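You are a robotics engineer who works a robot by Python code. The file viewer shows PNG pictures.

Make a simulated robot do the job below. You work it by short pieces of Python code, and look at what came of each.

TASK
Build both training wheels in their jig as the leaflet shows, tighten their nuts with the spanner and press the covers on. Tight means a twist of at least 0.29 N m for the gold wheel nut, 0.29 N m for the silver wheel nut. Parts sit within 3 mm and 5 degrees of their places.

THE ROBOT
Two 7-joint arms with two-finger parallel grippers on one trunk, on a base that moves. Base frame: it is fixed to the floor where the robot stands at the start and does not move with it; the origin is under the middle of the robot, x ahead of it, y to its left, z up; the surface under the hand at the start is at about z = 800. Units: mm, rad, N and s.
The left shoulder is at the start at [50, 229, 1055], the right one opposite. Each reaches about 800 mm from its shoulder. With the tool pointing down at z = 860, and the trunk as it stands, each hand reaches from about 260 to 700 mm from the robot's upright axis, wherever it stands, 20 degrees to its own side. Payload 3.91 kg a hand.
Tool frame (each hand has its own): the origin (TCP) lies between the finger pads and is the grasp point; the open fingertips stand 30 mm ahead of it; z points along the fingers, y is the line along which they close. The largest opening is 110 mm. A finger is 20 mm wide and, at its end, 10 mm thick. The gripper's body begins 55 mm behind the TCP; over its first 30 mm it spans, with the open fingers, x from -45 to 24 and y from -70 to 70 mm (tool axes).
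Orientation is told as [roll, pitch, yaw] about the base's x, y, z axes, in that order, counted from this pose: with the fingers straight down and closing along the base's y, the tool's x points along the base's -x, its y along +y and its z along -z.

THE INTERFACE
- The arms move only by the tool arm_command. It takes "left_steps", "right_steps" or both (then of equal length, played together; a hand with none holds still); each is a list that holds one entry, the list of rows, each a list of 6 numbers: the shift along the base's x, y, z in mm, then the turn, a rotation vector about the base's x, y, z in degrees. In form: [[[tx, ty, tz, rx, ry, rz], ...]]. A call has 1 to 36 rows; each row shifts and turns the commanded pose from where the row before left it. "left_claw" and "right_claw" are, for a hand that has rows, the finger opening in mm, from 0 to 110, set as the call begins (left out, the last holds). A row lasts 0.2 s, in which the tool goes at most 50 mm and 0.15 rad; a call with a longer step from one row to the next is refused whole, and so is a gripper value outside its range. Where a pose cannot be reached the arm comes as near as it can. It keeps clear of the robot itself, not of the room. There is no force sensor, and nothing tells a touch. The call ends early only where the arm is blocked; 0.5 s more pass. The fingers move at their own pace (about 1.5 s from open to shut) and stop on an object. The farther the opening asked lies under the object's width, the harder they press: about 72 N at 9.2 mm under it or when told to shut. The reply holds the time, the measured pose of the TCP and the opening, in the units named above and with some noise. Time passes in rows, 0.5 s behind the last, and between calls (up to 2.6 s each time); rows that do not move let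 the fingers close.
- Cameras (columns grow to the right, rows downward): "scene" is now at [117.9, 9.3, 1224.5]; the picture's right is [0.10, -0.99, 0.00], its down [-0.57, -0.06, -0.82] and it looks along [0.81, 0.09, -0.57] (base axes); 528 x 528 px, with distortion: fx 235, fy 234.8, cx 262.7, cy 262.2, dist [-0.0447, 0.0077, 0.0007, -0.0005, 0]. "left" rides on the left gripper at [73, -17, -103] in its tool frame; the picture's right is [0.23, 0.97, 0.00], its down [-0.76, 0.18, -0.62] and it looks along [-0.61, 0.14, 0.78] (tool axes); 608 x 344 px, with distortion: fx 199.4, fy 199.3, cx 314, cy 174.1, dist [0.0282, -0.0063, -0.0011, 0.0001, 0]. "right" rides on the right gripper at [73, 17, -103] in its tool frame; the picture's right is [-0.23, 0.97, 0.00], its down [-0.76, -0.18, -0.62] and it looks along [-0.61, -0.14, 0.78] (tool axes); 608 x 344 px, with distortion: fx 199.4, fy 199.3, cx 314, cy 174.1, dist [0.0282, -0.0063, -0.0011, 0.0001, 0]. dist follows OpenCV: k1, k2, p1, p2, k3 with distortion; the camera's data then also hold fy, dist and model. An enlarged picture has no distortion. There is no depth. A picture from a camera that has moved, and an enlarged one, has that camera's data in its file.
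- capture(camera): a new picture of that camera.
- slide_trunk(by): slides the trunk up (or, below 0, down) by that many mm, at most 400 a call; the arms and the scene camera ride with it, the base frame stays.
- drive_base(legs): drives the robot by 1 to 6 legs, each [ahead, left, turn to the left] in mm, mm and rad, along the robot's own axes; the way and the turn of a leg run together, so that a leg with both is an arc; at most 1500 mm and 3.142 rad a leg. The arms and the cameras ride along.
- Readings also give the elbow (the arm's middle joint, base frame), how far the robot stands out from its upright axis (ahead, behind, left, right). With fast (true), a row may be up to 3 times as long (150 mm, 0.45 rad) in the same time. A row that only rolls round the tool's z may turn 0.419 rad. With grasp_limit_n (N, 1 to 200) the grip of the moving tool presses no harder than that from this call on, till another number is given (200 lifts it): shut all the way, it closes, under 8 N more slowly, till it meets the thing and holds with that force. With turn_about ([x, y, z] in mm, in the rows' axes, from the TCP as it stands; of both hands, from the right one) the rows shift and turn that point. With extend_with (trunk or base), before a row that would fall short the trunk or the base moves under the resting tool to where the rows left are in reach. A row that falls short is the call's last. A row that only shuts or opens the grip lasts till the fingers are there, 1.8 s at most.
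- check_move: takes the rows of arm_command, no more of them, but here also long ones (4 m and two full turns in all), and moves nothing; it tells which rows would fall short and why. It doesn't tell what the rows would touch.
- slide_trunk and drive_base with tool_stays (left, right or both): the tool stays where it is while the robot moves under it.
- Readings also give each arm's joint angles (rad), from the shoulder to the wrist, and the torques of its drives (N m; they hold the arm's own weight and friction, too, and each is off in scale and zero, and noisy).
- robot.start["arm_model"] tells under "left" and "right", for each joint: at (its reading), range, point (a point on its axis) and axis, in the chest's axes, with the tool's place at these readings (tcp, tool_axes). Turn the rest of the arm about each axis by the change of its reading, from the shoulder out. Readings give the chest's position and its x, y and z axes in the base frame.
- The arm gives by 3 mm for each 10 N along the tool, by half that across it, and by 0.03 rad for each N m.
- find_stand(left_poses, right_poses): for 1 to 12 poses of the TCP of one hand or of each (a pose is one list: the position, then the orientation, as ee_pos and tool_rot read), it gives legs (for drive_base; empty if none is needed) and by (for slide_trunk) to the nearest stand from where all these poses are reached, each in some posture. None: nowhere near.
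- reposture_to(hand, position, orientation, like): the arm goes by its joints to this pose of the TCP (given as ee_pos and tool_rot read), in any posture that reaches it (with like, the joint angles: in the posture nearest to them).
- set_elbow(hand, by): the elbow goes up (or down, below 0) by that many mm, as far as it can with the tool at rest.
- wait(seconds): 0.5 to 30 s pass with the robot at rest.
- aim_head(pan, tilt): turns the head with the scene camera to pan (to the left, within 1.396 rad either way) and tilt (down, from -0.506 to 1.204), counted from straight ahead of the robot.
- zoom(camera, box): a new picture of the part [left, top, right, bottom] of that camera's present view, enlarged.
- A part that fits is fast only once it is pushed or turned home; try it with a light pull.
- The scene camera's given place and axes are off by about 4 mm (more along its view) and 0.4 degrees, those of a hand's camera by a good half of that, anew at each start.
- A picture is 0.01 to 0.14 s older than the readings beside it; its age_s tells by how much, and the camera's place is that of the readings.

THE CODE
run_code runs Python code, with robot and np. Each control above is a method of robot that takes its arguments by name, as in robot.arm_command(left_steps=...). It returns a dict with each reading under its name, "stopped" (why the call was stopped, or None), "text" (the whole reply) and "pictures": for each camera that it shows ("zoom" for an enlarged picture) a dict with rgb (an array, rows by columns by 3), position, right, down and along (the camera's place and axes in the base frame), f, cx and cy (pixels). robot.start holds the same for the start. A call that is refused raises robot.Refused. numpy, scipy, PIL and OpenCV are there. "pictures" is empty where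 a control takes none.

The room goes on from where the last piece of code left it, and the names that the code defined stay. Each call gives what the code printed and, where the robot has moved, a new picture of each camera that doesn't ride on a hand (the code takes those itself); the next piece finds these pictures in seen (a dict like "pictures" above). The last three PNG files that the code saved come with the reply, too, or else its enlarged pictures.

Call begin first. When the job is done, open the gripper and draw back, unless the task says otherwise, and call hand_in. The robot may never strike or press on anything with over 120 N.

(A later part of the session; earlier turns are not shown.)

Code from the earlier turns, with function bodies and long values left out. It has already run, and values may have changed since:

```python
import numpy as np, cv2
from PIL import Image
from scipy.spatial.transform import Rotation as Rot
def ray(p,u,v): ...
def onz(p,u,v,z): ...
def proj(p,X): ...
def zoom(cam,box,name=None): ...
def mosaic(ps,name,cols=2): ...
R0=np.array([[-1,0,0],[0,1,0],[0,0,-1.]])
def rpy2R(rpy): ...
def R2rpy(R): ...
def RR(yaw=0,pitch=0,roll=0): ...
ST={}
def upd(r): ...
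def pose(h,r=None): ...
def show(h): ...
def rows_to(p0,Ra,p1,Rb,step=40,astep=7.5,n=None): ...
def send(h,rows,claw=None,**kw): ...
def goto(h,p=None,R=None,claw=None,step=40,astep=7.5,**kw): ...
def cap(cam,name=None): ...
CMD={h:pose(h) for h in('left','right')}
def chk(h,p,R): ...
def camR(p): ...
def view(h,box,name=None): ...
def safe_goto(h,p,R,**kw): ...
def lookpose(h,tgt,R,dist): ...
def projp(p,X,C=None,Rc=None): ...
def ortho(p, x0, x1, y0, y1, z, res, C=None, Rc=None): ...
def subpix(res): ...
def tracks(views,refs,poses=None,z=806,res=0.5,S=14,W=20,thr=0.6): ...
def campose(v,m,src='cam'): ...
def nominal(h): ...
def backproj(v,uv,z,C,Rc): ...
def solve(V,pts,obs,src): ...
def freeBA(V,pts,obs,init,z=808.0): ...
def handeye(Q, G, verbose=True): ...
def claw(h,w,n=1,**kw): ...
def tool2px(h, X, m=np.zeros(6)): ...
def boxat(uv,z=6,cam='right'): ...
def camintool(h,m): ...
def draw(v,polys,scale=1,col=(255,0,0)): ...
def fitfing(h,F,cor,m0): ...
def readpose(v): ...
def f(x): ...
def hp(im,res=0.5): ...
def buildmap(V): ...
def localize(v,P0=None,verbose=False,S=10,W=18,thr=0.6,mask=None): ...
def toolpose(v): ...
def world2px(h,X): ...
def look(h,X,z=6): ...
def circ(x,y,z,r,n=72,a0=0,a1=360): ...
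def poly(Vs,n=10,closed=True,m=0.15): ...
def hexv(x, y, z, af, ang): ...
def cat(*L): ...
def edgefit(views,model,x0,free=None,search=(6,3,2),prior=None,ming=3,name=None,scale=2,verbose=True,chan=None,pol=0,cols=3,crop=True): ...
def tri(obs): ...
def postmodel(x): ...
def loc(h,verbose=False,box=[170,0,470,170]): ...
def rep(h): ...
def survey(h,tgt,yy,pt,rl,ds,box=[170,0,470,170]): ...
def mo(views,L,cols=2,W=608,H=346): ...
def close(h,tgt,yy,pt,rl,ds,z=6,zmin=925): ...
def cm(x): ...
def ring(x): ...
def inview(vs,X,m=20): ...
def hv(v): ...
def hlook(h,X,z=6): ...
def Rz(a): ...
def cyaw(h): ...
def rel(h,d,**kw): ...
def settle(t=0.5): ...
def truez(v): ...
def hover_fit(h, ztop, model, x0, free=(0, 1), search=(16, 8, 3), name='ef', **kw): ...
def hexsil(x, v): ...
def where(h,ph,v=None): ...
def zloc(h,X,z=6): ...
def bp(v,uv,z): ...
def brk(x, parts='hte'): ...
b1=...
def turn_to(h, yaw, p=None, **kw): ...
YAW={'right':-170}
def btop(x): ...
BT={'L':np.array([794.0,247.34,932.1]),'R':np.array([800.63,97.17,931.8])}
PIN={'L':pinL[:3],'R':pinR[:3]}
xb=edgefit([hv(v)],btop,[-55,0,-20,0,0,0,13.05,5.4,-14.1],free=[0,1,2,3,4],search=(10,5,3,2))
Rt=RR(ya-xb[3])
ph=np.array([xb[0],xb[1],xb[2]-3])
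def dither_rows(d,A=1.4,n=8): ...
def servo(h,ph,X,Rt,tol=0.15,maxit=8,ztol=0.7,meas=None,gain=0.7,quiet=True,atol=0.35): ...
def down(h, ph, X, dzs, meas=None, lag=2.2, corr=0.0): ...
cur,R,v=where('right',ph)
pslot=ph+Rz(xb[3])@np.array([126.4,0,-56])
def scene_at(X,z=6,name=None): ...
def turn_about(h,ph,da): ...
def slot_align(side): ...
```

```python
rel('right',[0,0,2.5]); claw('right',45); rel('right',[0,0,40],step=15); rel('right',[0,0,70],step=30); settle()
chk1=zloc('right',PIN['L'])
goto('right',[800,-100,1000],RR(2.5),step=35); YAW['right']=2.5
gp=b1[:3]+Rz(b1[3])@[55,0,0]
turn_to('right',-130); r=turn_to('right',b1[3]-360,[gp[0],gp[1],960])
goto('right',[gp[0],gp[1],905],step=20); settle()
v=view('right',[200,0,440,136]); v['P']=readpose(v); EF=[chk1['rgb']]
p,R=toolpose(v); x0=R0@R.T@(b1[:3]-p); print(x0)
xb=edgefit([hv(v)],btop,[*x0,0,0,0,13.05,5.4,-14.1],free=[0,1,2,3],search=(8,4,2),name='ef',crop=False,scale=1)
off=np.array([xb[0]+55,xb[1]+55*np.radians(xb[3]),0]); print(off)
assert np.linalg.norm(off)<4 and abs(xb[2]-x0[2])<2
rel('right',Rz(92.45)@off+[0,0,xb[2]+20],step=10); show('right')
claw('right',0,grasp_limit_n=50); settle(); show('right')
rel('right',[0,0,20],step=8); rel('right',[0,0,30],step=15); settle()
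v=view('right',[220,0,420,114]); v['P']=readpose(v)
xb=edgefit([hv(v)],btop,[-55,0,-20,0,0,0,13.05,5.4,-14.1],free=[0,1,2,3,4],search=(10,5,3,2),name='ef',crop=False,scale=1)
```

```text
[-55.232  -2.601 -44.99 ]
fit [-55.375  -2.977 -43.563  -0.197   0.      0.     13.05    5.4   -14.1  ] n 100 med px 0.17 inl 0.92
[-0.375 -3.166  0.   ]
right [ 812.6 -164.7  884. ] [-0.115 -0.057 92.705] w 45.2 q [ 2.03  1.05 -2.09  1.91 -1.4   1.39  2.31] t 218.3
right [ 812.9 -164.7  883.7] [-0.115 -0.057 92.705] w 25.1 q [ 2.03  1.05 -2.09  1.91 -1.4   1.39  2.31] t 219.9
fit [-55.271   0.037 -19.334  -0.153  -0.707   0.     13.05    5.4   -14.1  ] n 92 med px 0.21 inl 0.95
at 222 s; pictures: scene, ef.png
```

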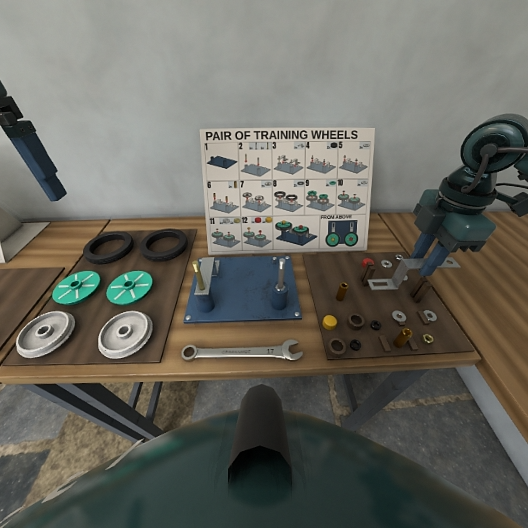

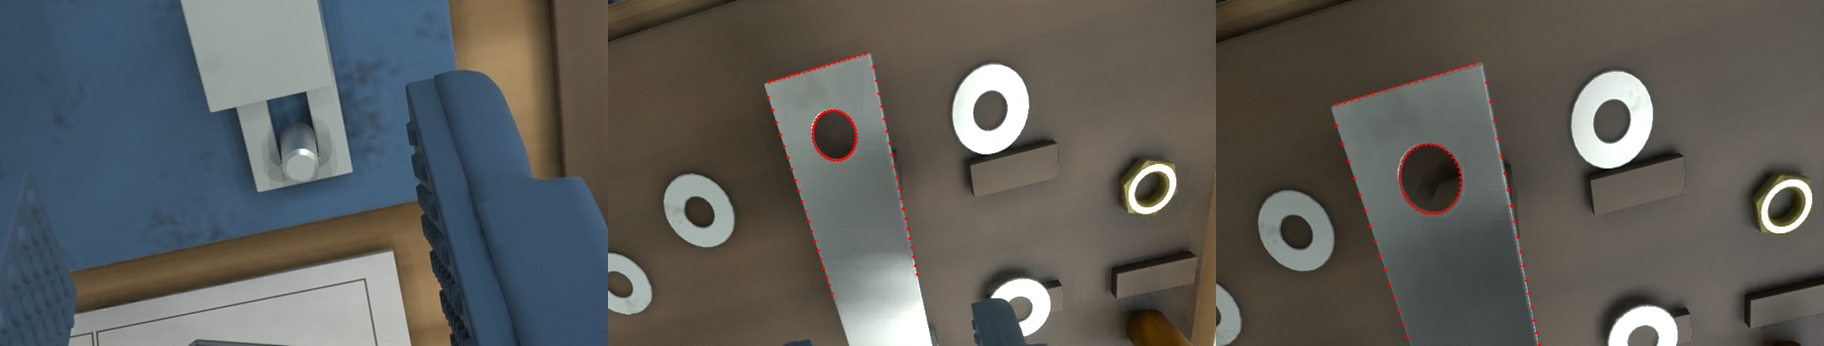

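```python
goto('right',[800,-60,1010],step=25)
turn_to('right',-130); turn_to('right',2.5)
v=view('right',[220,0,420,114]); v['P']=readpose(v); EF=[]
xb2=edgefit([hv(v)],btop,[-55,0,-20,0,0,0,13.05,5.4,-14.1],free=[0,1,2,3,4],search=(10,5,3,2))
xb=(xb+xb2)/2
d=PIN['R']-BT['R']; ya=np.degrees(np.arctan2(d[1],d[0])); print(ya)
Rt=RR(ya-xb[3]); ph=np.array([xb[0],xb[1],xb[2]-3]); pslot=ph+Rz(xb[3])@np.array([126.4,0,-56])
tp=BT['R']+[0,0,9]-Rz(ya)@ph
goto('right',[tp[0],tp[1],1010],Rt,step=30); goto('right',tp,Rt,step=15); settle()
e=servo('right',ph,BT['R']+[0,0,5],Rt,tol=0.5,ztol=1.2)
e=servo('right',ph,BT['R']+[0,0,1.5],Rt,tol=0.25,ztol=0.8,maxit=10)
ok=down('right',ph,BT['R'],[-3,-3,-3])
v=hlook('right',ph); Image.fromarray(v['rgb']).save('v.png')
```

```text
fit [-53.07   -0.422 -43.015   3.154  17.759   0.     13.05    5.4   -14.1  ] n 18 med px 0.38 inl 0.83
2.5865166033964857
  it 3 err [-0.388 -0.298  0.103] ang [0.19 0.18 0.08] 257
  it 2 err [ 0.14  -0.192  0.219] ang [0.19 0.2  0.07] 259
  at [-0.191 -0.227 -1.19 ] z 930.6 lag 0.5 257
  at [-0.203 -0.194 -4.387] z 927.4 lag 0.3 255
  at [-0.185 -0.274 -7.594] z 924.2 lag 0.0 251
at 239 s; pictures: scene, v.png
```

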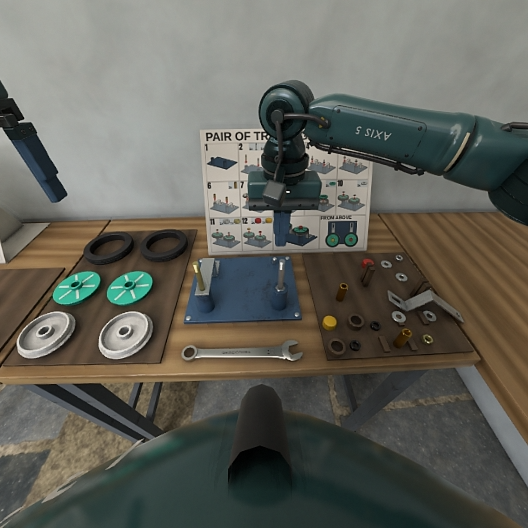

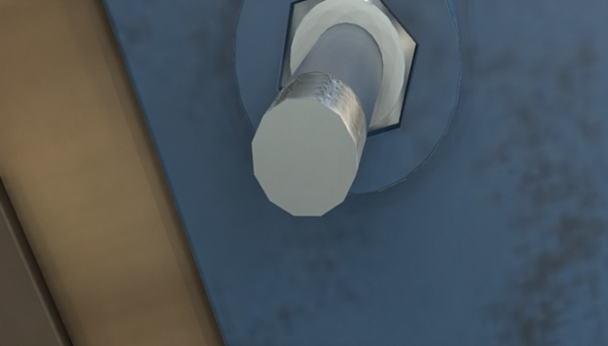

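```python
show('right')
rel('right',[0,0,50],step=20)
s=scene_at([800,-160,820],4)
claw('right',110)
BK=[]
for a_ in [([800,-170,820],0,10,0,280),([800,-190,820],-90,0,0,290),([800,-190,820],-170,0,0,280)]:
    v=survey('right',*a_)
    if v: BK.append(v)
mosaic(BK,'tr',2); Image.fromarray(s['rgb']).save('v.png')
```

```text
right [854.4  96.6 958.3] [-0.344 -0.057  0.974] w 0.0 q [ 1.76  0.31 -1.54  1.5  -1.4   1.67 -1.95] t 239.0
at 251 s; pictures: scene, tr.png, v.png
```

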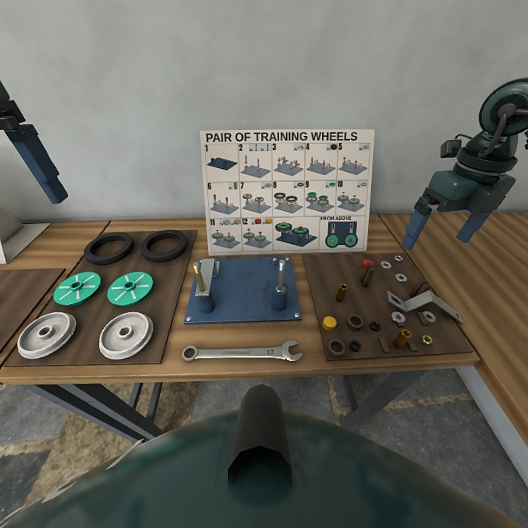

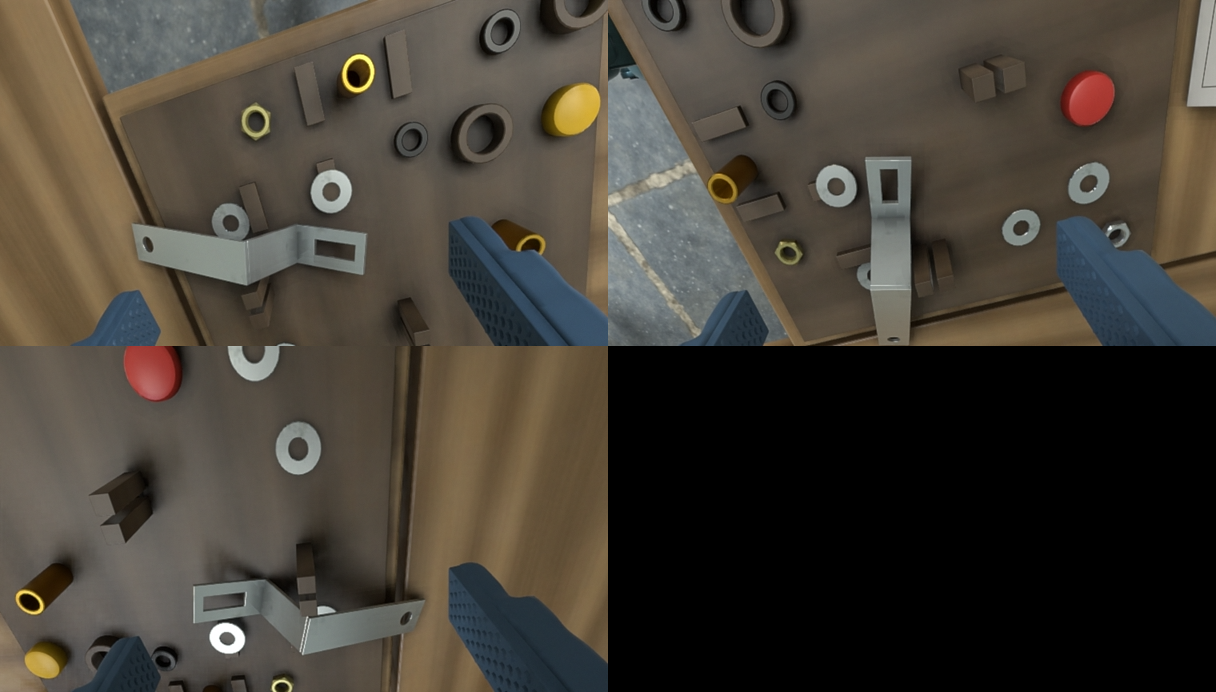

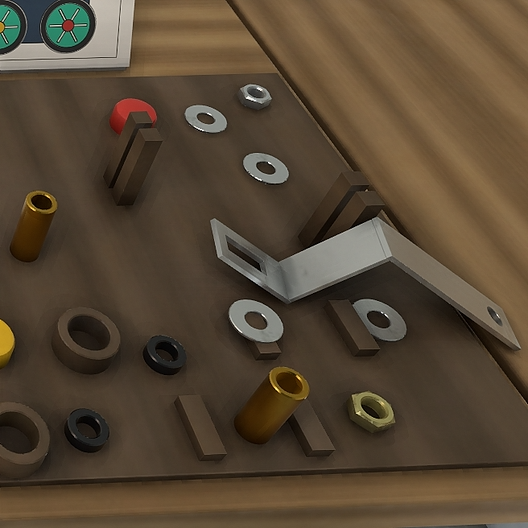

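```python
pk=dict(hole=[(148,244),(893,339),(406,619)],
 c_near=[(246,240),(870,289),(303,654)], c_far=[(247,285),(912,288),(307,617)],
 e_near=[(132,224),(415,628)], e_far=[(138,260),(425,600)],
 f_near=[(366,233),(865,157),(193,623)], f_far=[(364,274),(912,157),(193,587)])
Pb={}
for n,L in pk.items():
    ob=mo(BK,L); X=tri(ob); Pb[n]=X
    print(n,X,[float(np.round(np.linalg.norm(projp(v,X,*v['P'])[0]-uv),1)) for v,uv in ob])
for uv in[(960,68),(978,64),(997,94),(978,101),(987,61),(1004,56),(1026,86),(1007,91)]: print('stand2',bp(BK[1],(uv[0]-608,uv[1]),859.5))
for uv in[(300,595-346),(316,595-346),(300,614-346),(316,614-346),(298,570-346),(315,570-346)]: print('stand1',bp(BK[2],uv,859.5))
a=look('right',[810,-185,850]); Image.fromarray(a['rgb']).save('v.png')
```

```text
hole [ 770.38  -269.171  811.03 ] [1.0, 0.3, 1.1]
c_near [ 773.868 -193.875  855.841] [0.7, 1.0, 1.1]
c_far [ 799.964 -198.854  856.915] [3.2, 0.7, 3.7]
e_near [ 756.631 -279.71   800.224] [0.8, 0.7]
e_far [ 780.885 -283.485  803.903] [1.7, 1.7]
f_near [ 789.815 -123.535  835.872] [2.5, 0.7, 1.8]
f_far [ 815.095 -128.95   837.153] [1.9, 1.0, 1.7]
stand2 [845.147 -91.981 859.5  ]
stand2 [853.237 -92.344 859.5  ]
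stand2 [ 860.617 -105.865  859.5  ]
stand2 [ 851.655 -106.664  859.5  ]
stand2 [857.288 -92.156 859.5  ]
stand2 [864.842 -92.049 859.5  ]
stand2 [ 873.948 -105.736  859.5  ]
stand2 [ 865.252 -105.724  859.5  ]
stand1 [ 816.102 -193.251  859.5  ]
stand1 [ 815.566 -202.261  859.5  ]
stand1 [ 804.307 -192.714  859.5  ]
stand1 [ 803.753 -202.013  859.5  ]
stand1 [ 830.614 -192.826  859.5  ]
stand1 [ 830.069 -202.024  859.5  ]
at 251 s; pictures: v.png
```

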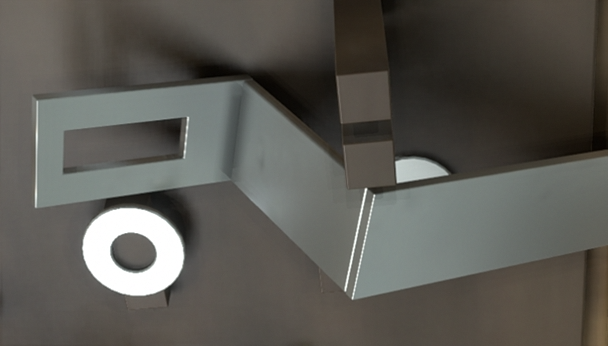

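```python
def bfull(x):
    A=Rot.from_euler('xyz',[x[5],x[4],x[3]],degrees=True).as_matrix(); o=np.array(x[:3]); hw=13.05; s1=x[6]; dz=x[7]; s2=x[8]
    P,T=cat(circ(0,0,0,5.4,24),poly([[s1,hw,0],[-14.1,hw,0],[-14.1,-hw,0],[s1,-hw,0]],14,True,0.08),
            poly([[s1+8,hw,dz],[s2,hw,dz],[s2,-hw,dz],[s1+8,-hw,dz]],8,False),poly([[102,5.25,dz],[132.2,5.25,dz],[132.2,-5.25,dz],[102,-5.25,dz]],6))
    return P@A.T+o,T@A.T
EF=[]
bf=edgefit(BK,bfull,[770.4,-269.2,811,78,-31,0,87.5,-55.5,138.6],search=(6,4,2),name='ef',crop=False,scale=1.5,cols=2,prior={6:(87.5,1),7:(-55.5,.5),8:(138.6,.5)})
Ab=Rot.from_euler('xyz',[0,bf[4],bf[3]],degrees=True).as_matrix()
print('corner',bf[:3]+Ab@[bf[6],0,0],'s55',bf[:3]+Ab@[55,0,0])
goto('right',[790,-230,960],RR(-170)); YAW['right']=-170
turn_to('right',bf[3]-360,claw=40); show('right')
Rg=Ab@R0
for s_,dy in[(55,0),(83,35)]:
    print(chk('right',bf[:3]+Ab@[s_,0,15]+[0,dy,0],Rg))
```

```text
fit [ 770.617 -271.282  808.22    77.513  -32.544    0.025   89.084  -55.867  141.732] n 333 med px 0.36 inl 0.87
corner [ 786.854 -197.962  856.143] s55 [ 780.642 -226.015  837.808]
right [ 787.  -230.9  961.1] [-0.115 -0.115 77.464] w 39.7 q [ 1.98  1.27 -1.73  1.9  -1.39  1.74  2.42] t 255.1
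every row is in reach
every row is in reach
at 255 s; pictures: scene, ef.png
```

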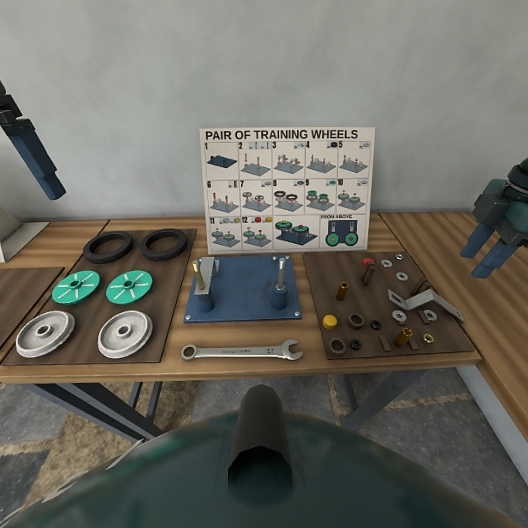

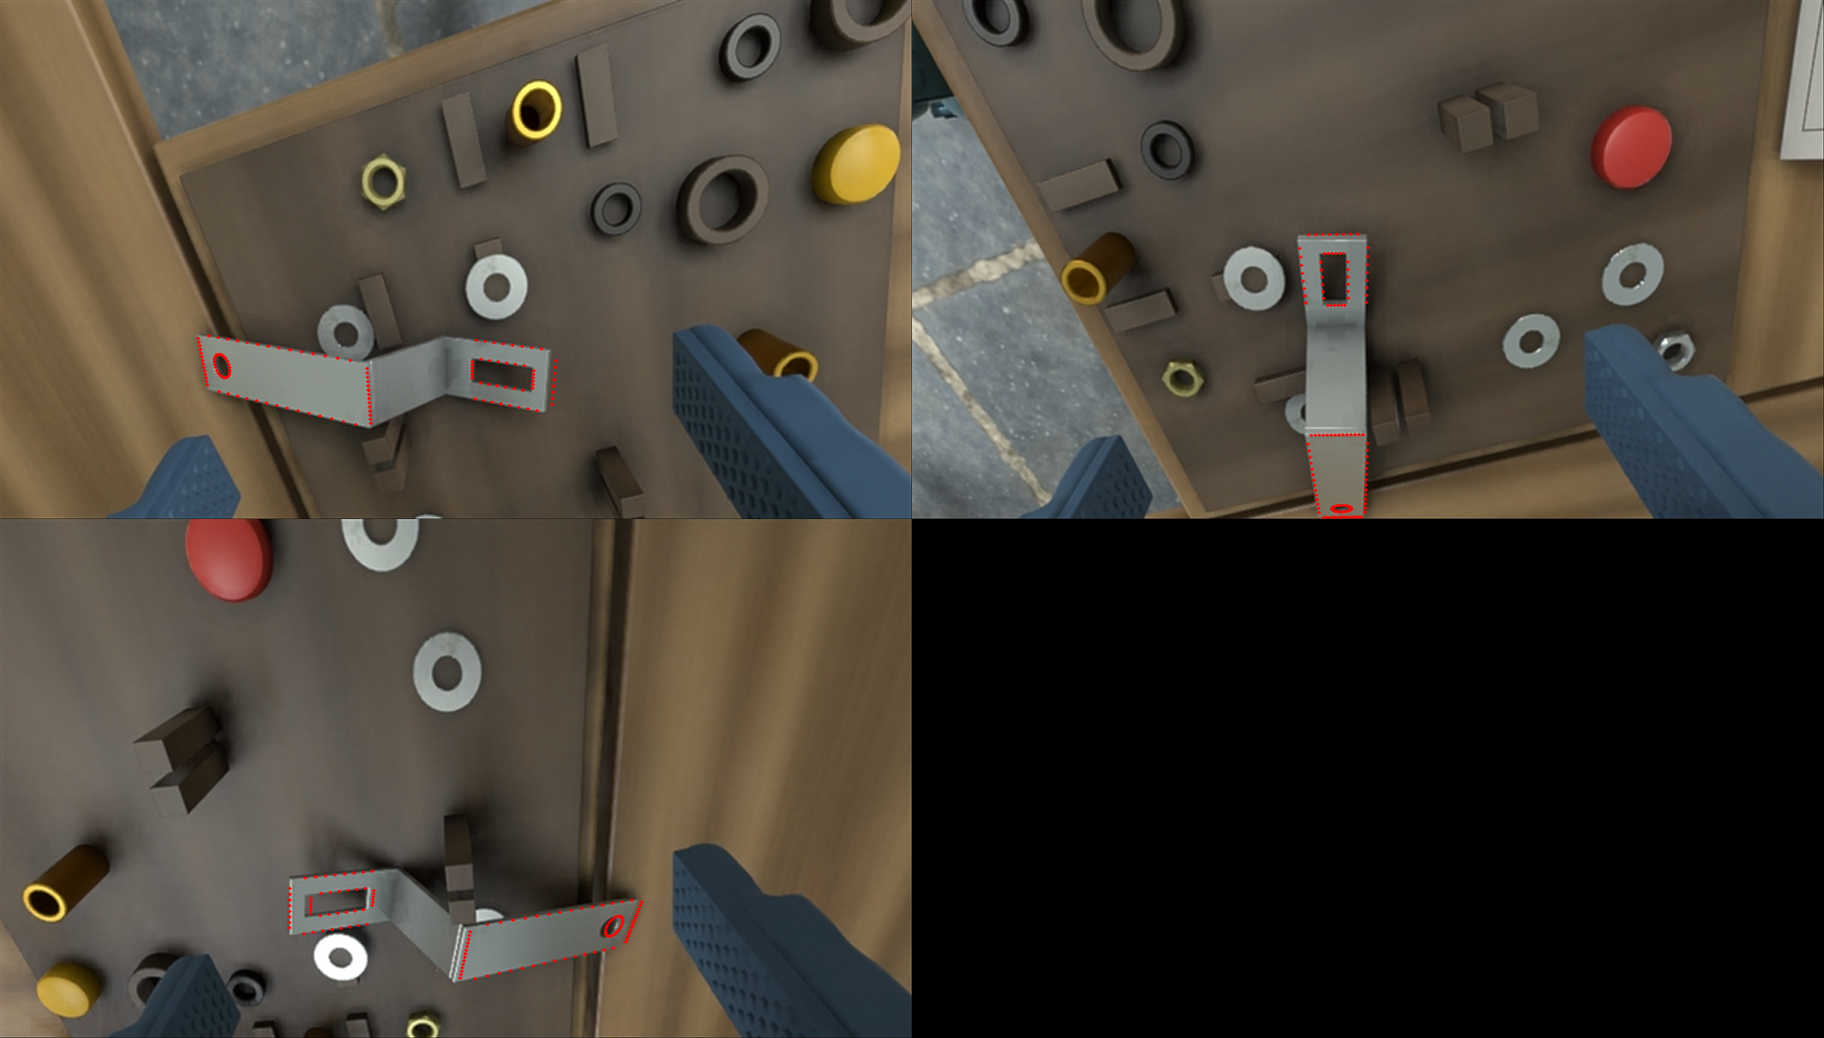

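```python
bf[:3]=[770.4,-269.5,810.5]; bf[4]=-32
Ab=Rot.from_euler('xyz',[0,bf[4],bf[3]],degrees=True).as_matrix(); Rg=Ab@R0
goto('right',bf[:3]+Ab@[52,0,80],Rg,step=20); goto('right',bf[:3]+Ab@[52,0,42],Rg,step=15); settle(); show('right')
v=view('right',[200,0,440,136]); v['P']=readpose(v); EF=[]
p,R=toolpose(v); x0=R0@R.T@(bf[:3]-p); print(x0)
xb=edgefit([hv(v)],btop,[*x0,0,0,0,13.05,5.4,-14.1],free=[0,1,2,3,4],search=(10,6,4,2),name='ef',crop=False,scale=1.5)
```

```text
right [ 772.  -248.5  876.6] [  0.115 -31.971  77.464] w 39.7 q [ 1.74  1.56 -1.8   1.83 -1.07  1.27  1.97] t 258.0
[-53.278  -2.732 -45.304]
fit [-53.511  -3.33  -45.532   0.117  -0.478   0.     13.05    5.4   -14.1  ] n 100 med px 0.11 inl 0.93
at 258 s; pictures: scene, ef.png
```

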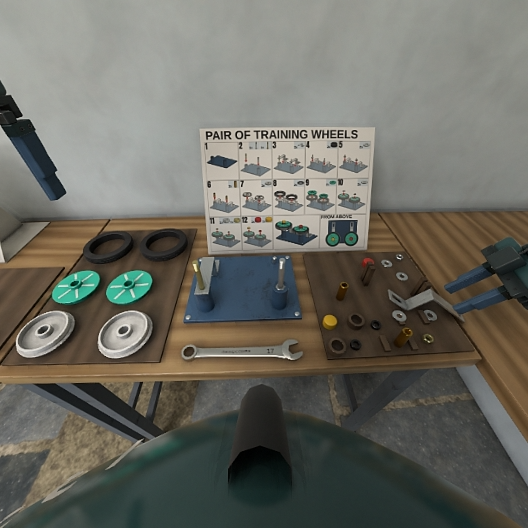

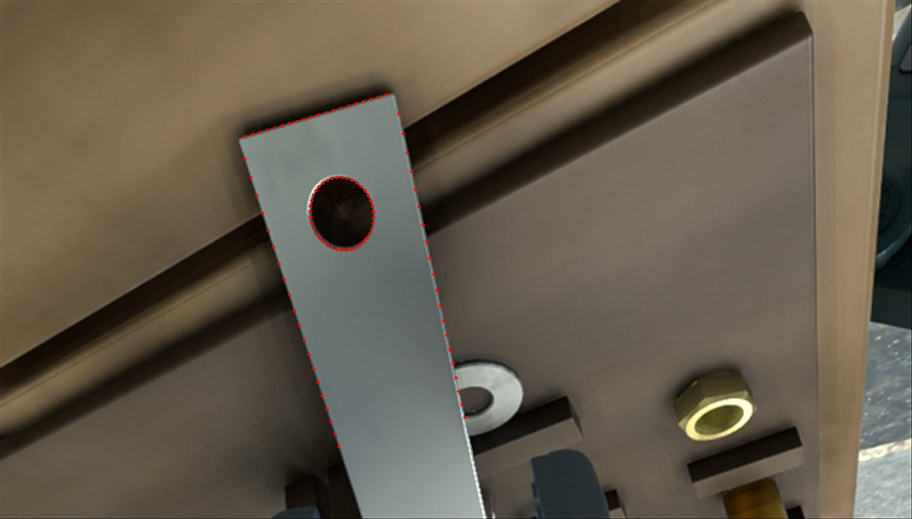

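```python
off=np.array([xb[0]+52,xb[1]+52*np.radians(xb[3]),xb[2]+17]); rel('right',Ab@np.array([off[0],off[1],0])); rel('right',Ab@np.array([0,0,off[2]]),step=8)
claw('right',0,grasp_limit_n=25); settle(); show('right')
rel('right',[0,0,12],step=4)
Ab2=Rot.from_euler('xyz',[0,-30.3,bf[3]],degrees=True).as_matrix()
goto('right',CMD['right'][0]+Rz(bf[3])@[42,0,0],Ab2@R0,step=7); show('right')
rel('right',[0,0,-10.5],step=3); settle(); show('right')
claw('right',42); rel('right',Ab2@[0,0,26],step=9); rel('right',Ab2@[15,0,0],step=9); settle()
v=view('right',[200,0,440,136]); v['P']=readpose(v); EF=[]
xb=edgefit([hv(v)],btop,[-67,0,-43,0,0,0,13.05,5.4,-14.1],free=[0,1,2,3,4],search=(10,6,4,2),name='ef',crop=False,scale=1.5)
```

```text
right [ 777.9 -235.1  851.3] [  0.229 -31.971  77.464] w 25.4 q [ 1.68  1.52 -1.82  1.84 -1.09  1.18  1.97] t 261.8
right [ 781.9 -220.5  864.6] [  0.286 -28.132  74.828] w 25.4 q [ 1.7   1.49 -1.78  1.91 -1.18  1.2   2.16] t 264.4
STOPPED stopped in row 3 (right hand): the arm was blocked; the commanded pose is now the measured one
right [ 781.7 -221.   865.9] [  0.286 -27.445  74.427] w 25.4 q [ 1.69  1.5  -1.77  1.91 -1.19  1.21  2.17] t 265.8
fit [-68.53    3.221 -34.23   -0.892 -27.575   0.     13.05    5.4   -14.1  ] n 36 med px 0.2 inl 0.75
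at 269 s; pictures: scene, ef.png
```

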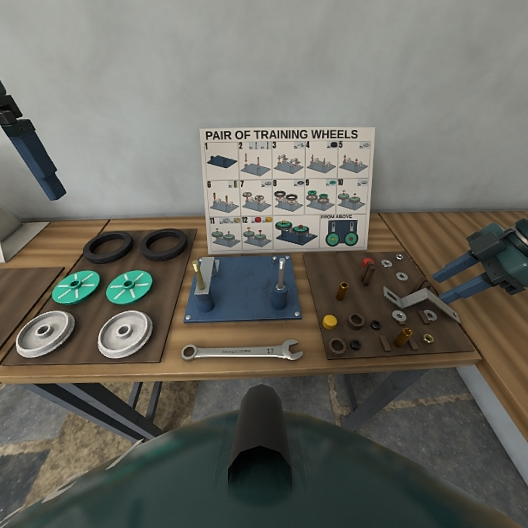

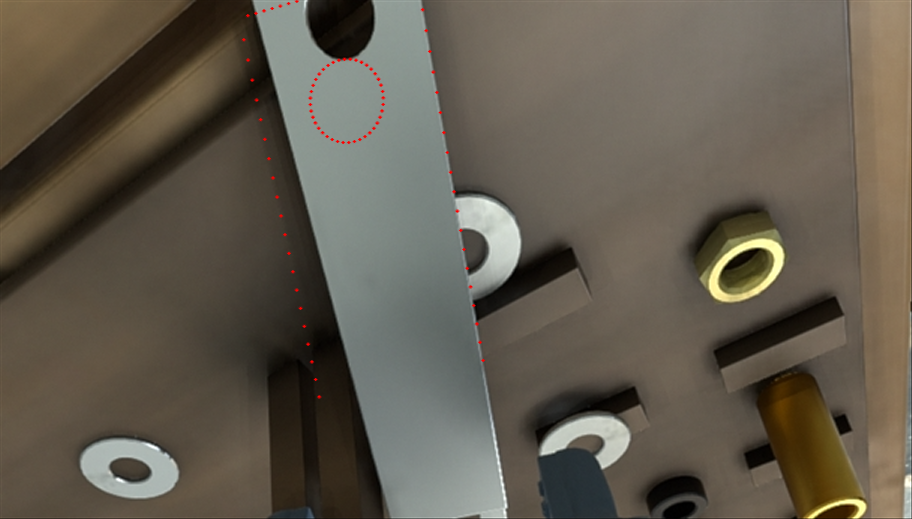

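```python
show('right'); print(CMD['right'][0])
Ab=Rot.from_euler('xyz',[0,-32,bf[3]],degrees=True).as_matrix()
goto('right',bf[:3]+Ab@[52,-2,48]+[0,5,0],Ab@R0,step=8); settle(); show('right')
v=view('right',[200,0,440,136]); v['P']=readpose(v); Image.fromarray(v['rgb']).save('v.png')
```

```text
right [ 782.6 -218.5  895. ] [  0.229 -27.788  74.714] w 42.4 q [ 1.73  1.49 -1.71  1.9  -1.16  1.29  2.19] t 269.3
[ 781.664 -220.963  896.016]
right [ 777.1 -243.7  877.2] [ -0.172 -32.659  78.151] w 42.4 q [ 1.67  1.54 -1.74  1.82 -1.06  1.26  1.96] t 271.0
at 271 s; pictures: scene, v.png
```

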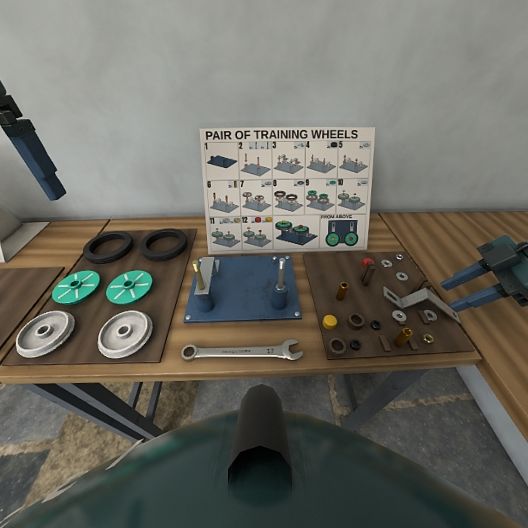

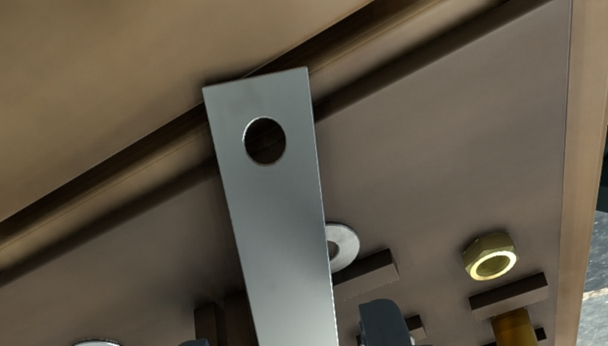

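```python
CMD['right']=pose('right'); h_=hv(v)
for uv in[(265,141),(203,87),(307,67),(255,345),(335,345)]: print(bp(h_,uv,-46))
x0=bp(h_,(265,141),-46); EF=[]
xb=edgefit([h_],btop,[*x0,-2,0,0,13.05,5.4,-14.1],free=[0,1,2,3,4],search=(10,6,4,2),name='ef',crop=False,scale=1.5)
p,R=toolpose(v); Aw=R@R0@Rot.from_euler('xyz',[0,xb[4],xb[3]],degrees=True).as_matrix(); hw_=p+R@R0@xb[:3]
print(hw_,Rot.from_matrix(Aw).as_euler('xyz',degrees=True),'corner',hw_+Aw@[88,0,0],hw_+Aw@[88,-13,0])
```

```text
[-51.662   6.018 -46.   ]
[-66.103  -5.63  -46.   ]
[-64.164  19.642 -46.   ]
[  3.773 -12.138 -46.   ]
[  9.779  13.292 -46.   ]
fit [-51.187   5.717 -48.202  -3.966  -0.521   0.     13.05    5.4   -14.1  ] n 100 med px 0.16 inl 0.95
[ 768.908 -259.209  809.03 ] [  2.342 -33.179  73.442] corner [ 789.899 -188.61   857.188] [ 802.432 -192.033  856.743]
at 271 s; pictures: ef.png
```

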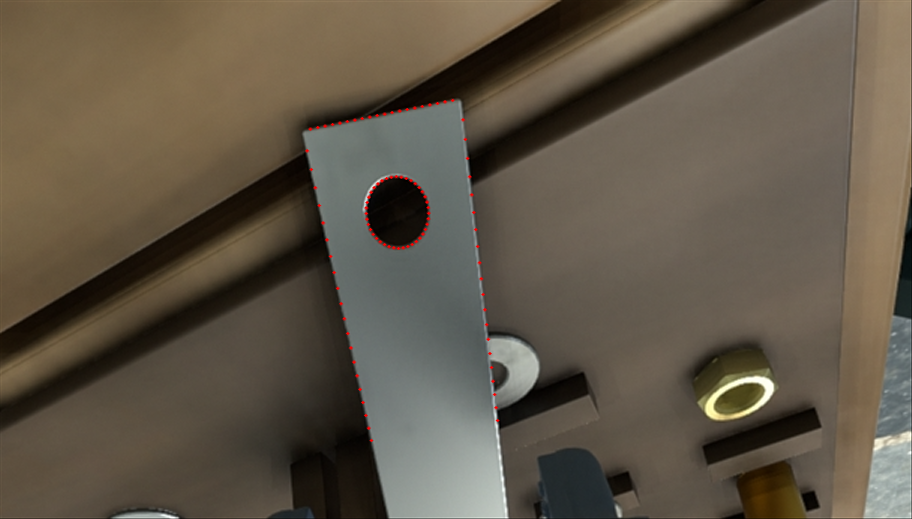

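```python
Ab=Rot.from_euler('xyz',[0,-33,73.5],degrees=True).as_matrix()
goto('right',hw_+Ab@[46,0,44],Ab@R0,step=8); settle()
v=view('right',[200,0,440,136]); v['P']=readpose(v); EF=[]
xb=edgefit([hv(v)],btop,[-46,0,-44,0,0,0,13.05,5.4,-14.1],free=[0,1,2,3,4],search=(10,6,4,2))
off=np.array([xb[0]+46,xb[1]+46*np.radians(xb[3]),xb[2]+19]); print(off); assert np.linalg.norm(off[:2])<3
rel('right',Ab@np.array([off[0],off[1],0]),claw=36); rel('right',Ab@np.array([0,0,off[2]]),step=6); show('right')
claw('right',0,grasp_limit_n=30); settle(); show('right')
def inb():
    v=view('right',[220,0,420,114]); v['P']=readpose(v)
    x=edgefit([hv(v)],btop,[-46,0,-19,0,0,0,13.05,5.4,-14.1],free=[0,1,2,3,4,5],search=(10,5,3,2),name='ef',crop=False,scale=1); print(ST['right_gripper_width'],ST['time_s']); return x
rel('right',[-3,-3,12],step=4); inb()
settle(5); inb()
```

```text
fit [-46.931   1.105 -43.78   -0.016  -0.155   0.     13.05    5.4   -14.1  ] n 100 med px 0.16 inl 0.95
[ -0.931   1.092 -24.78 ]
right [ 775.8 -233.6  849.6] [ -0.057 -33.232  73.682] w 36.4 q [ 1.61  1.55 -1.77  1.87 -1.1   1.12  2.03] t 274.2
right [ 776.5 -233.3  850.1] [ -0.229 -33.232  73.682] w 25.4 q [ 1.61  1.55 -1.76  1.87 -1.1   1.13  2.02] t 275.9
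fit [-45.75    0.101 -19.41   -0.345   2.229  -0.994  13.05    5.4   -14.1  ] n 85 med px 0.22 inl 0.74
25.4 277.0
fit [-45.762   0.113 -19.483  -0.461   2.856  -1.837  13.05    5.4   -14.1  ] n 85 med px 0.22 inl 0.73
25.4 282.0
at 282 s; pictures: scene, ef.png
```

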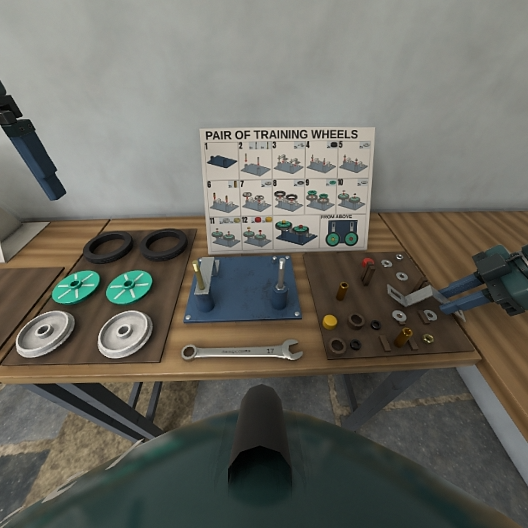

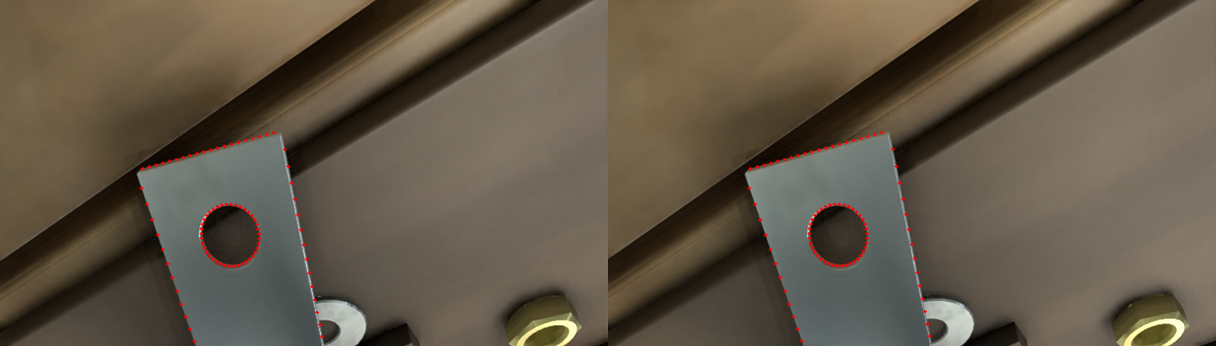

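```python
def held(h,lo,hi):
    w=ST[h+'_gripper_width']; assert lo<w<hi, f'grip width {w}'
z0=CMD['right'][0][2]-12
rel('right',[-2,0,56],step=8); held('right',24,27)
rel('right',[0,-160,0],step=12); held('right',24,27)
goto('right',[*CMD['right'][0][:2],z0+3],Rot.from_euler('xyz',[0,-31,73.5],degrees=True).as_matrix()@R0,step=8); held('right',24,27); show('right')
rel('right',[0,0,-4.5],step=2); settle(); show('right'); print(CMD['right'][0])
Ab=Rot.from_euler('xyz',[0,-31,73.5],degrees=True).as_matrix()
claw('right',42); rel('right',Ab@[0,0,26],step=9); rel('right',Ab@[10,0,0],step=9); settle()
v=view('right',[200,0,440,136]); v['P']=readpose(v); EF=[]
xb=edgefit([hv(v)],btop,[-56,0,-45,0,0,0,13.05,5.4,-14.1],free=[0,1,2,3,4],search=(10,6,4,2),name='ef',crop=False,scale=1.5)
```

```text
right [ 773.2 -396.6  853. ] [  0.    -31.169  73.052] w 25.4 q [ 1.51  1.56 -1.64  1.35 -0.99  1.42  1.58] t 289.4
right [ 773.5 -397.4  848.4] [ -0.115 -31.112  73.281] w 25.4 q [ 1.5   1.56 -1.64  1.35 -0.99  1.41  1.57] t 290.6
[ 770.624 -395.694  848.196]
fit [-55.928  -0.815 -44.773  -0.062   1.833   0.     13.05    5.4   -14.1  ] n 100 med px 0.16 inl 0.91
at 294 s; pictures: scene, ef.png
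```

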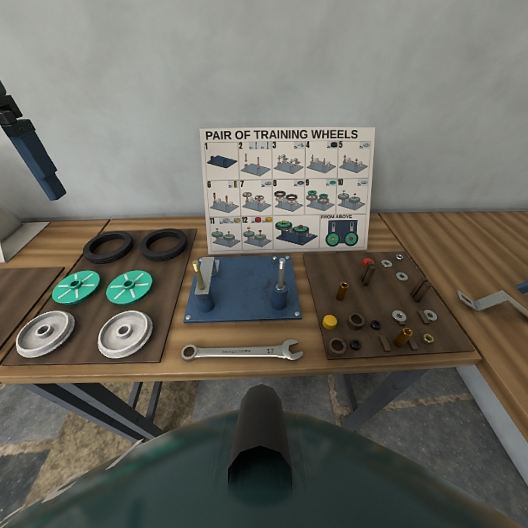

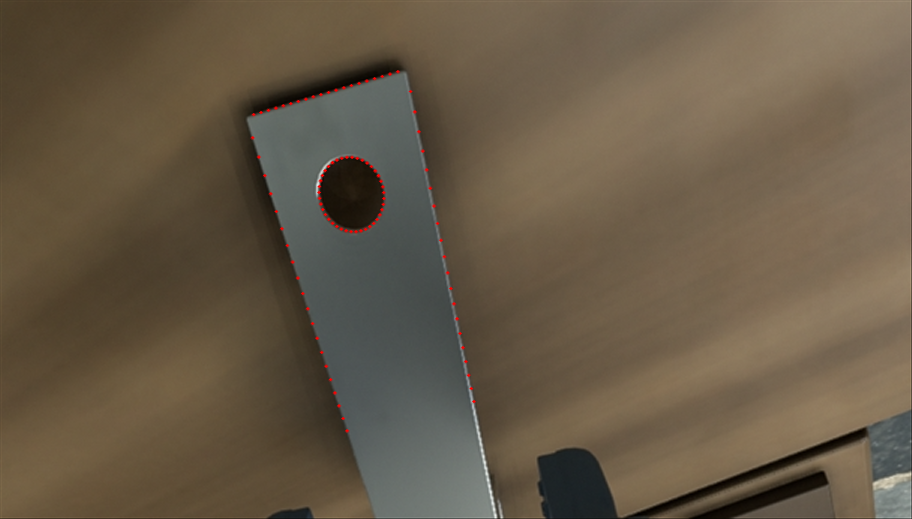

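```python
s0=robot.start['pictures']['scene']; s1=seen['scene']
def trif(L):
    A=np.zeros((3,3));b=np.zeros(3)
    for p,uv in L:
        C,d=ray(p,*uv); M=np.eye(3)-np.outer(d,d); A+=M;b+=M@C
    return np.linalg.solve(A,b)
print('leaflet top',trif([(s0,(221,147)),(s1,(200,128))]),trif([(s0,(329,148)),(s1,(375,127))]))
c0,Rc0=CMD['right']; A0=Rc0@R0
hole=c0+A0@xb[:3]; Ab=A0@Rot.from_euler('xyz',[0,1.9,xb[3]],degrees=True).as_matrix()
corner=hole+Ab@[88.5,0,0]; Ag=Ab@Rot.from_euler('y',8,degrees=True).as_matrix()
goto('right',corner+Ag@[-7,0,42],Ag@R0,step=8); goto('right',corner+Ag@[-7,0,7],step=8); settle()
v=view('right',[190,0,450,147]); v['P']=readpose(v); Image.fromarray(v['rgb']).save('v0.png')
claw('right',0,grasp_limit_n=50); settle(); show('right')
rel('right',[0,0,15],step=5); settle()
v=view('right',[190,0,450,147]); v['P']=readpose(v); Image.fromarray(v['rgb']).save('v.png')
```

```text
leaflet top [1132.314  284.689 1068.251] [1135.659 -144.763 1072.017]
right [ 784.2 -359.   856.3] [ -0.229 -20.97   73.339] w 25.5 q [ 1.51  1.54 -1.58  1.55 -1.22  1.4   1.83] t 298.4
at 300 s; pictures: scene, v0.png, v.png
```

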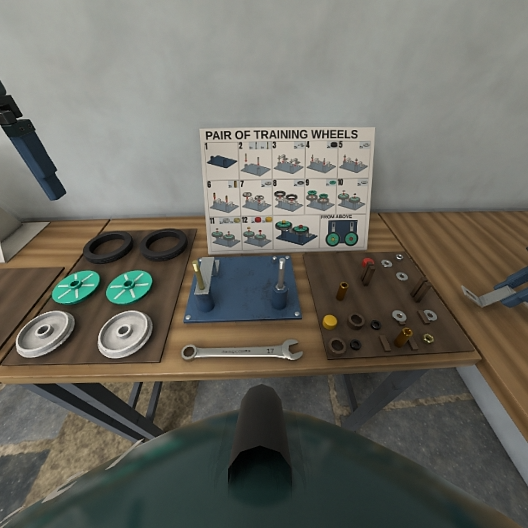

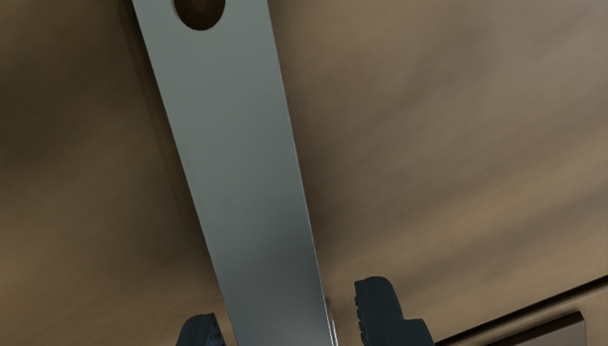

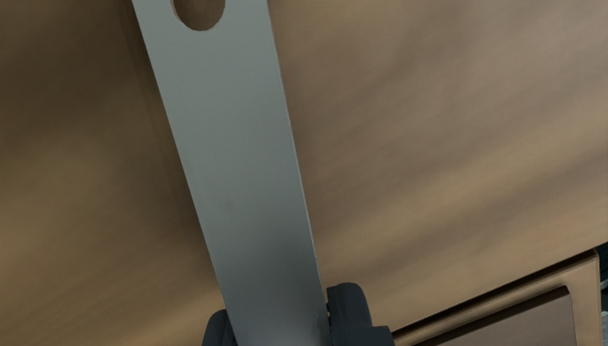

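```python
def bside(x):
    A=Rot.from_euler('xyz',[x[5],x[4],x[3]],degrees=True).as_matrix(); o=np.array(x[:3]); hw,rh=13.05,5.4
    P,T=cat(circ(0,0,0,rh,40,-110,110),poly([[0,hw,0],[68,hw,0]],30,False,0.02),poly([[0,-hw,0],[68,-hw,0]],30,False,0.02))
    return P@A.T+o,T@A.T
def inb2():
    v=view('right',[190,0,450,147]); v['P']=readpose(v); v2=view('right',[215,0,316,57]); v2['P']=v['P']
    return edgefit([hv(v),hv(v2)],bside,[-80.5,0,-19.5,0,-8,0],free=[0,1,2,3,4],search=(8,5,3,2),name='ef',crop=False,scale=1,cols=2)
EF=[]; xb=inb2()
Ain=Rot.from_euler('xyz',[0,xb[4],xb[3]],degrees=True).as_matrix()
rel('right',[0,0,60],step=12); held('right',24,27)
goto('right',[790,-350,1000],RR(73.4),step=15); held('right',24,27); YAW['right']=73.4-360
turn_to('right',-150,[790,-250,1010]); held('right',24,27)
turn_to('right',2.5,[800,-100,1010]); held('right',24,27); show('right')
xb=inb2()
```

```text
fit [-80.694   0.451 -19.201  -0.392  -8.11    0.   ] n 129 med px 0.25 inl 0.92
right [ 801.5  -99.2 1011.2] [-0.115  0.057  2.464] w 25.5 q [ 1.85  0.91 -1.45  1.86 -1.3   1.85 -2.18] t 311.2
fit [-80.68    0.131 -20.532  -0.17   -8.684   0.   ] n 134 med px 0.21 inl 0.91
at 311 s; pictures: scene, ef.png
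```

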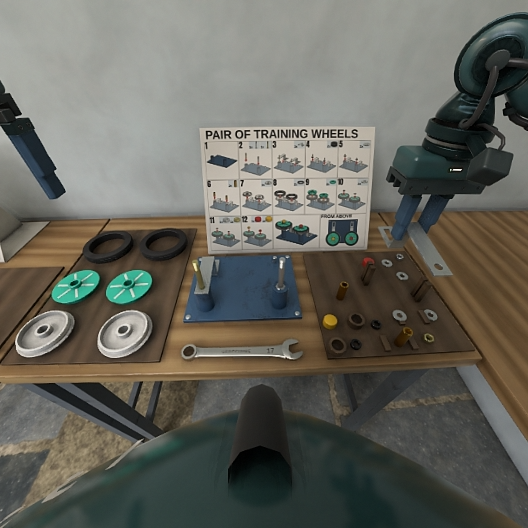

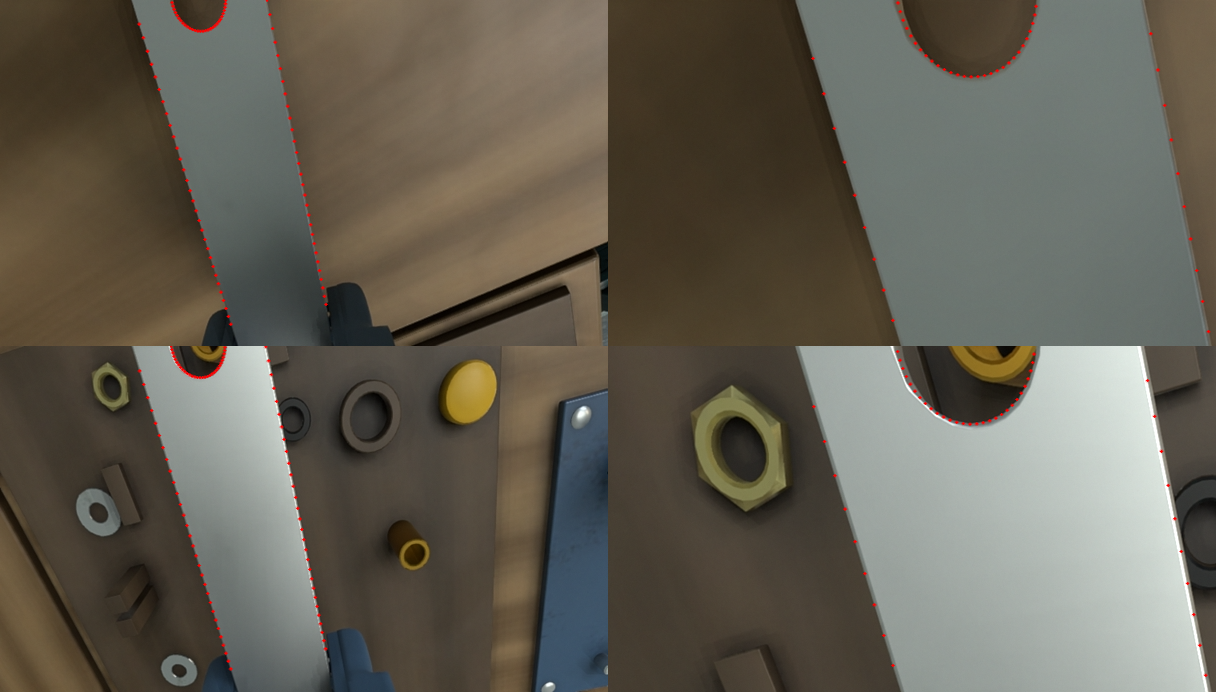

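```python
Ain=Rot.from_euler('xyz',[0,-8.2,-0.1],degrees=True).as_matrix()
ph=np.array([-80.7,0.05,-19.8])+Ain@[0,0,-3]; pslot=ph+Ain@[126.4,0,-56]
At=Rz(ya)@Ain.T; Rt=At@R0
tp=BT['R']+[0,0,9]-At@ph; print(tp)
goto('right',[tp[0],tp[1],1010],Rt,step=20); held('right',24,27); goto('right',tp,Rt,step=12); settle(); held('right',24,27)
e=servo('right',ph,BT['R']+[0,0,5],Rt,tol=0.5,ztol=1.2)
e=servo('right',ph,BT['R']+[0,0,1.8],Rt,tol=0.25,ztol=0.8,maxit=10)
a=view('right',[215,0,316,57])
ok=down('right',ph,BT['R'],[-3,-3,-3])
b=view('right',[215,0,316,57]); s=scene_at([830,97,900],5); mosaic([a,b,s],'v',3)
```

```text
[883.241 100.993 951.887]
  it 3 err [0.231 0.153 0.088] ang [-0.22  0.14 -0.28] 195
  it 7 err [-0.234 -0.056 -0.308] ang [-0.2   0.16  0.21] 190
  at [ 0.716  0.122 -0.147] z 931.7 lag 0.6 183
  at [-0.018  0.049 -3.188] z 928.6 lag 0.5 183
  at [ 0.121  0.048 -6.306] z 925.5 lag 0.4 182
at 323 s; pictures: scene, v.png
```

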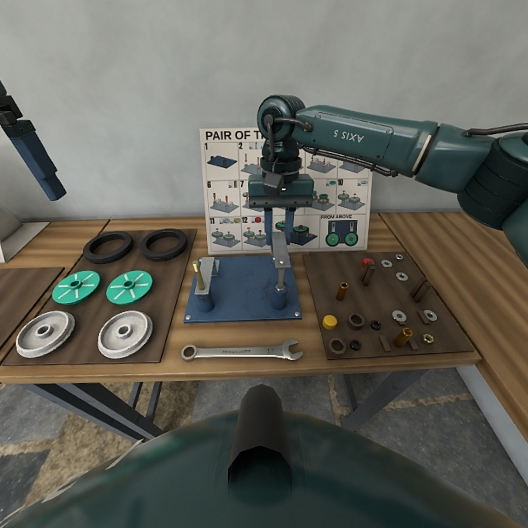

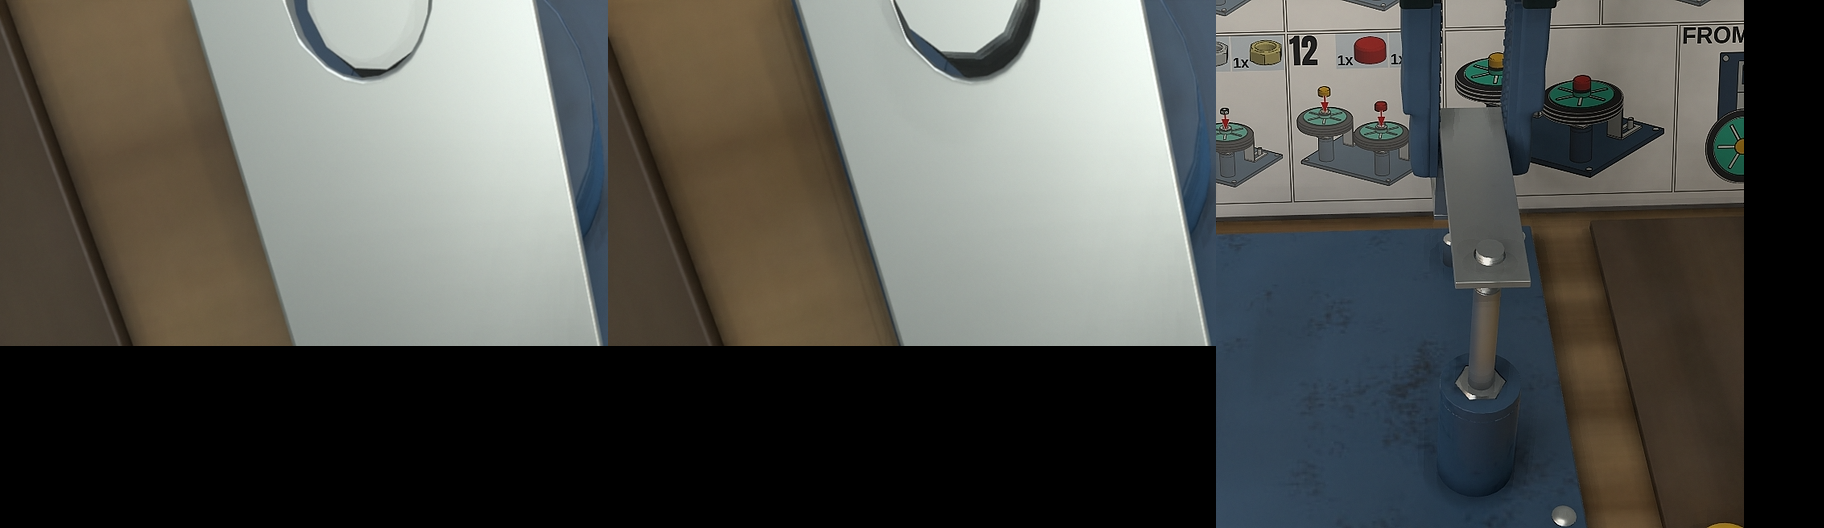

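```python
ok=down('right',ph,BT['R'],[-10,-12,-12,-9],corr=0.7,lag=3); assert ok
slot_align('R')
ok=down('right',ph,BT['R'],[-4,-4,-6,-4,-2,-1.5,-1.5],corr=0.5)
s=scene_at([850,97,850],5,'v')
```

```text
at [  0.333   0.362 -15.617] z 916.2 lag 0.9 171
  at [  0.615  -0.184 -28.387] z 903.4 lag 0.1 161
  at [  0.692  -0.372 -40.449] z 891.4 lag 0.1 158
  at [ -0.116  -0.431 -50.673] z 881.1 lag -1.1 154
slot-pin [-0.036 -0.629  2.965] -0.6271108093972885
slot-pin [0.04  0.428 3.063] 0.42545840428976506
slot-pin [0.049 0.757 2.894] 0.7538278963191214
slot-pin [-0.033  0.087  2.99 ] 0.08852759847323306
  at [  0.014  -0.476 -53.787] z 878.0 lag 1.0 152
  at [ -0.717  -0.239 -58.188] z 873.6 lag 0.6 147
  at [ -0.377  -0.131 -64.672] z 867.1 lag 0.1 141
  at [ -0.206  -0.214 -68.892] z 862.9 lag -0.1 135
  at [ -0.281  -0.114 -69.855] z 861.9 lag 0.9 134
  at [ -0.219  -0.097 -69.753] z 862.0 lag 2.5 134
at 332 s; pictures: scene, v.png
```

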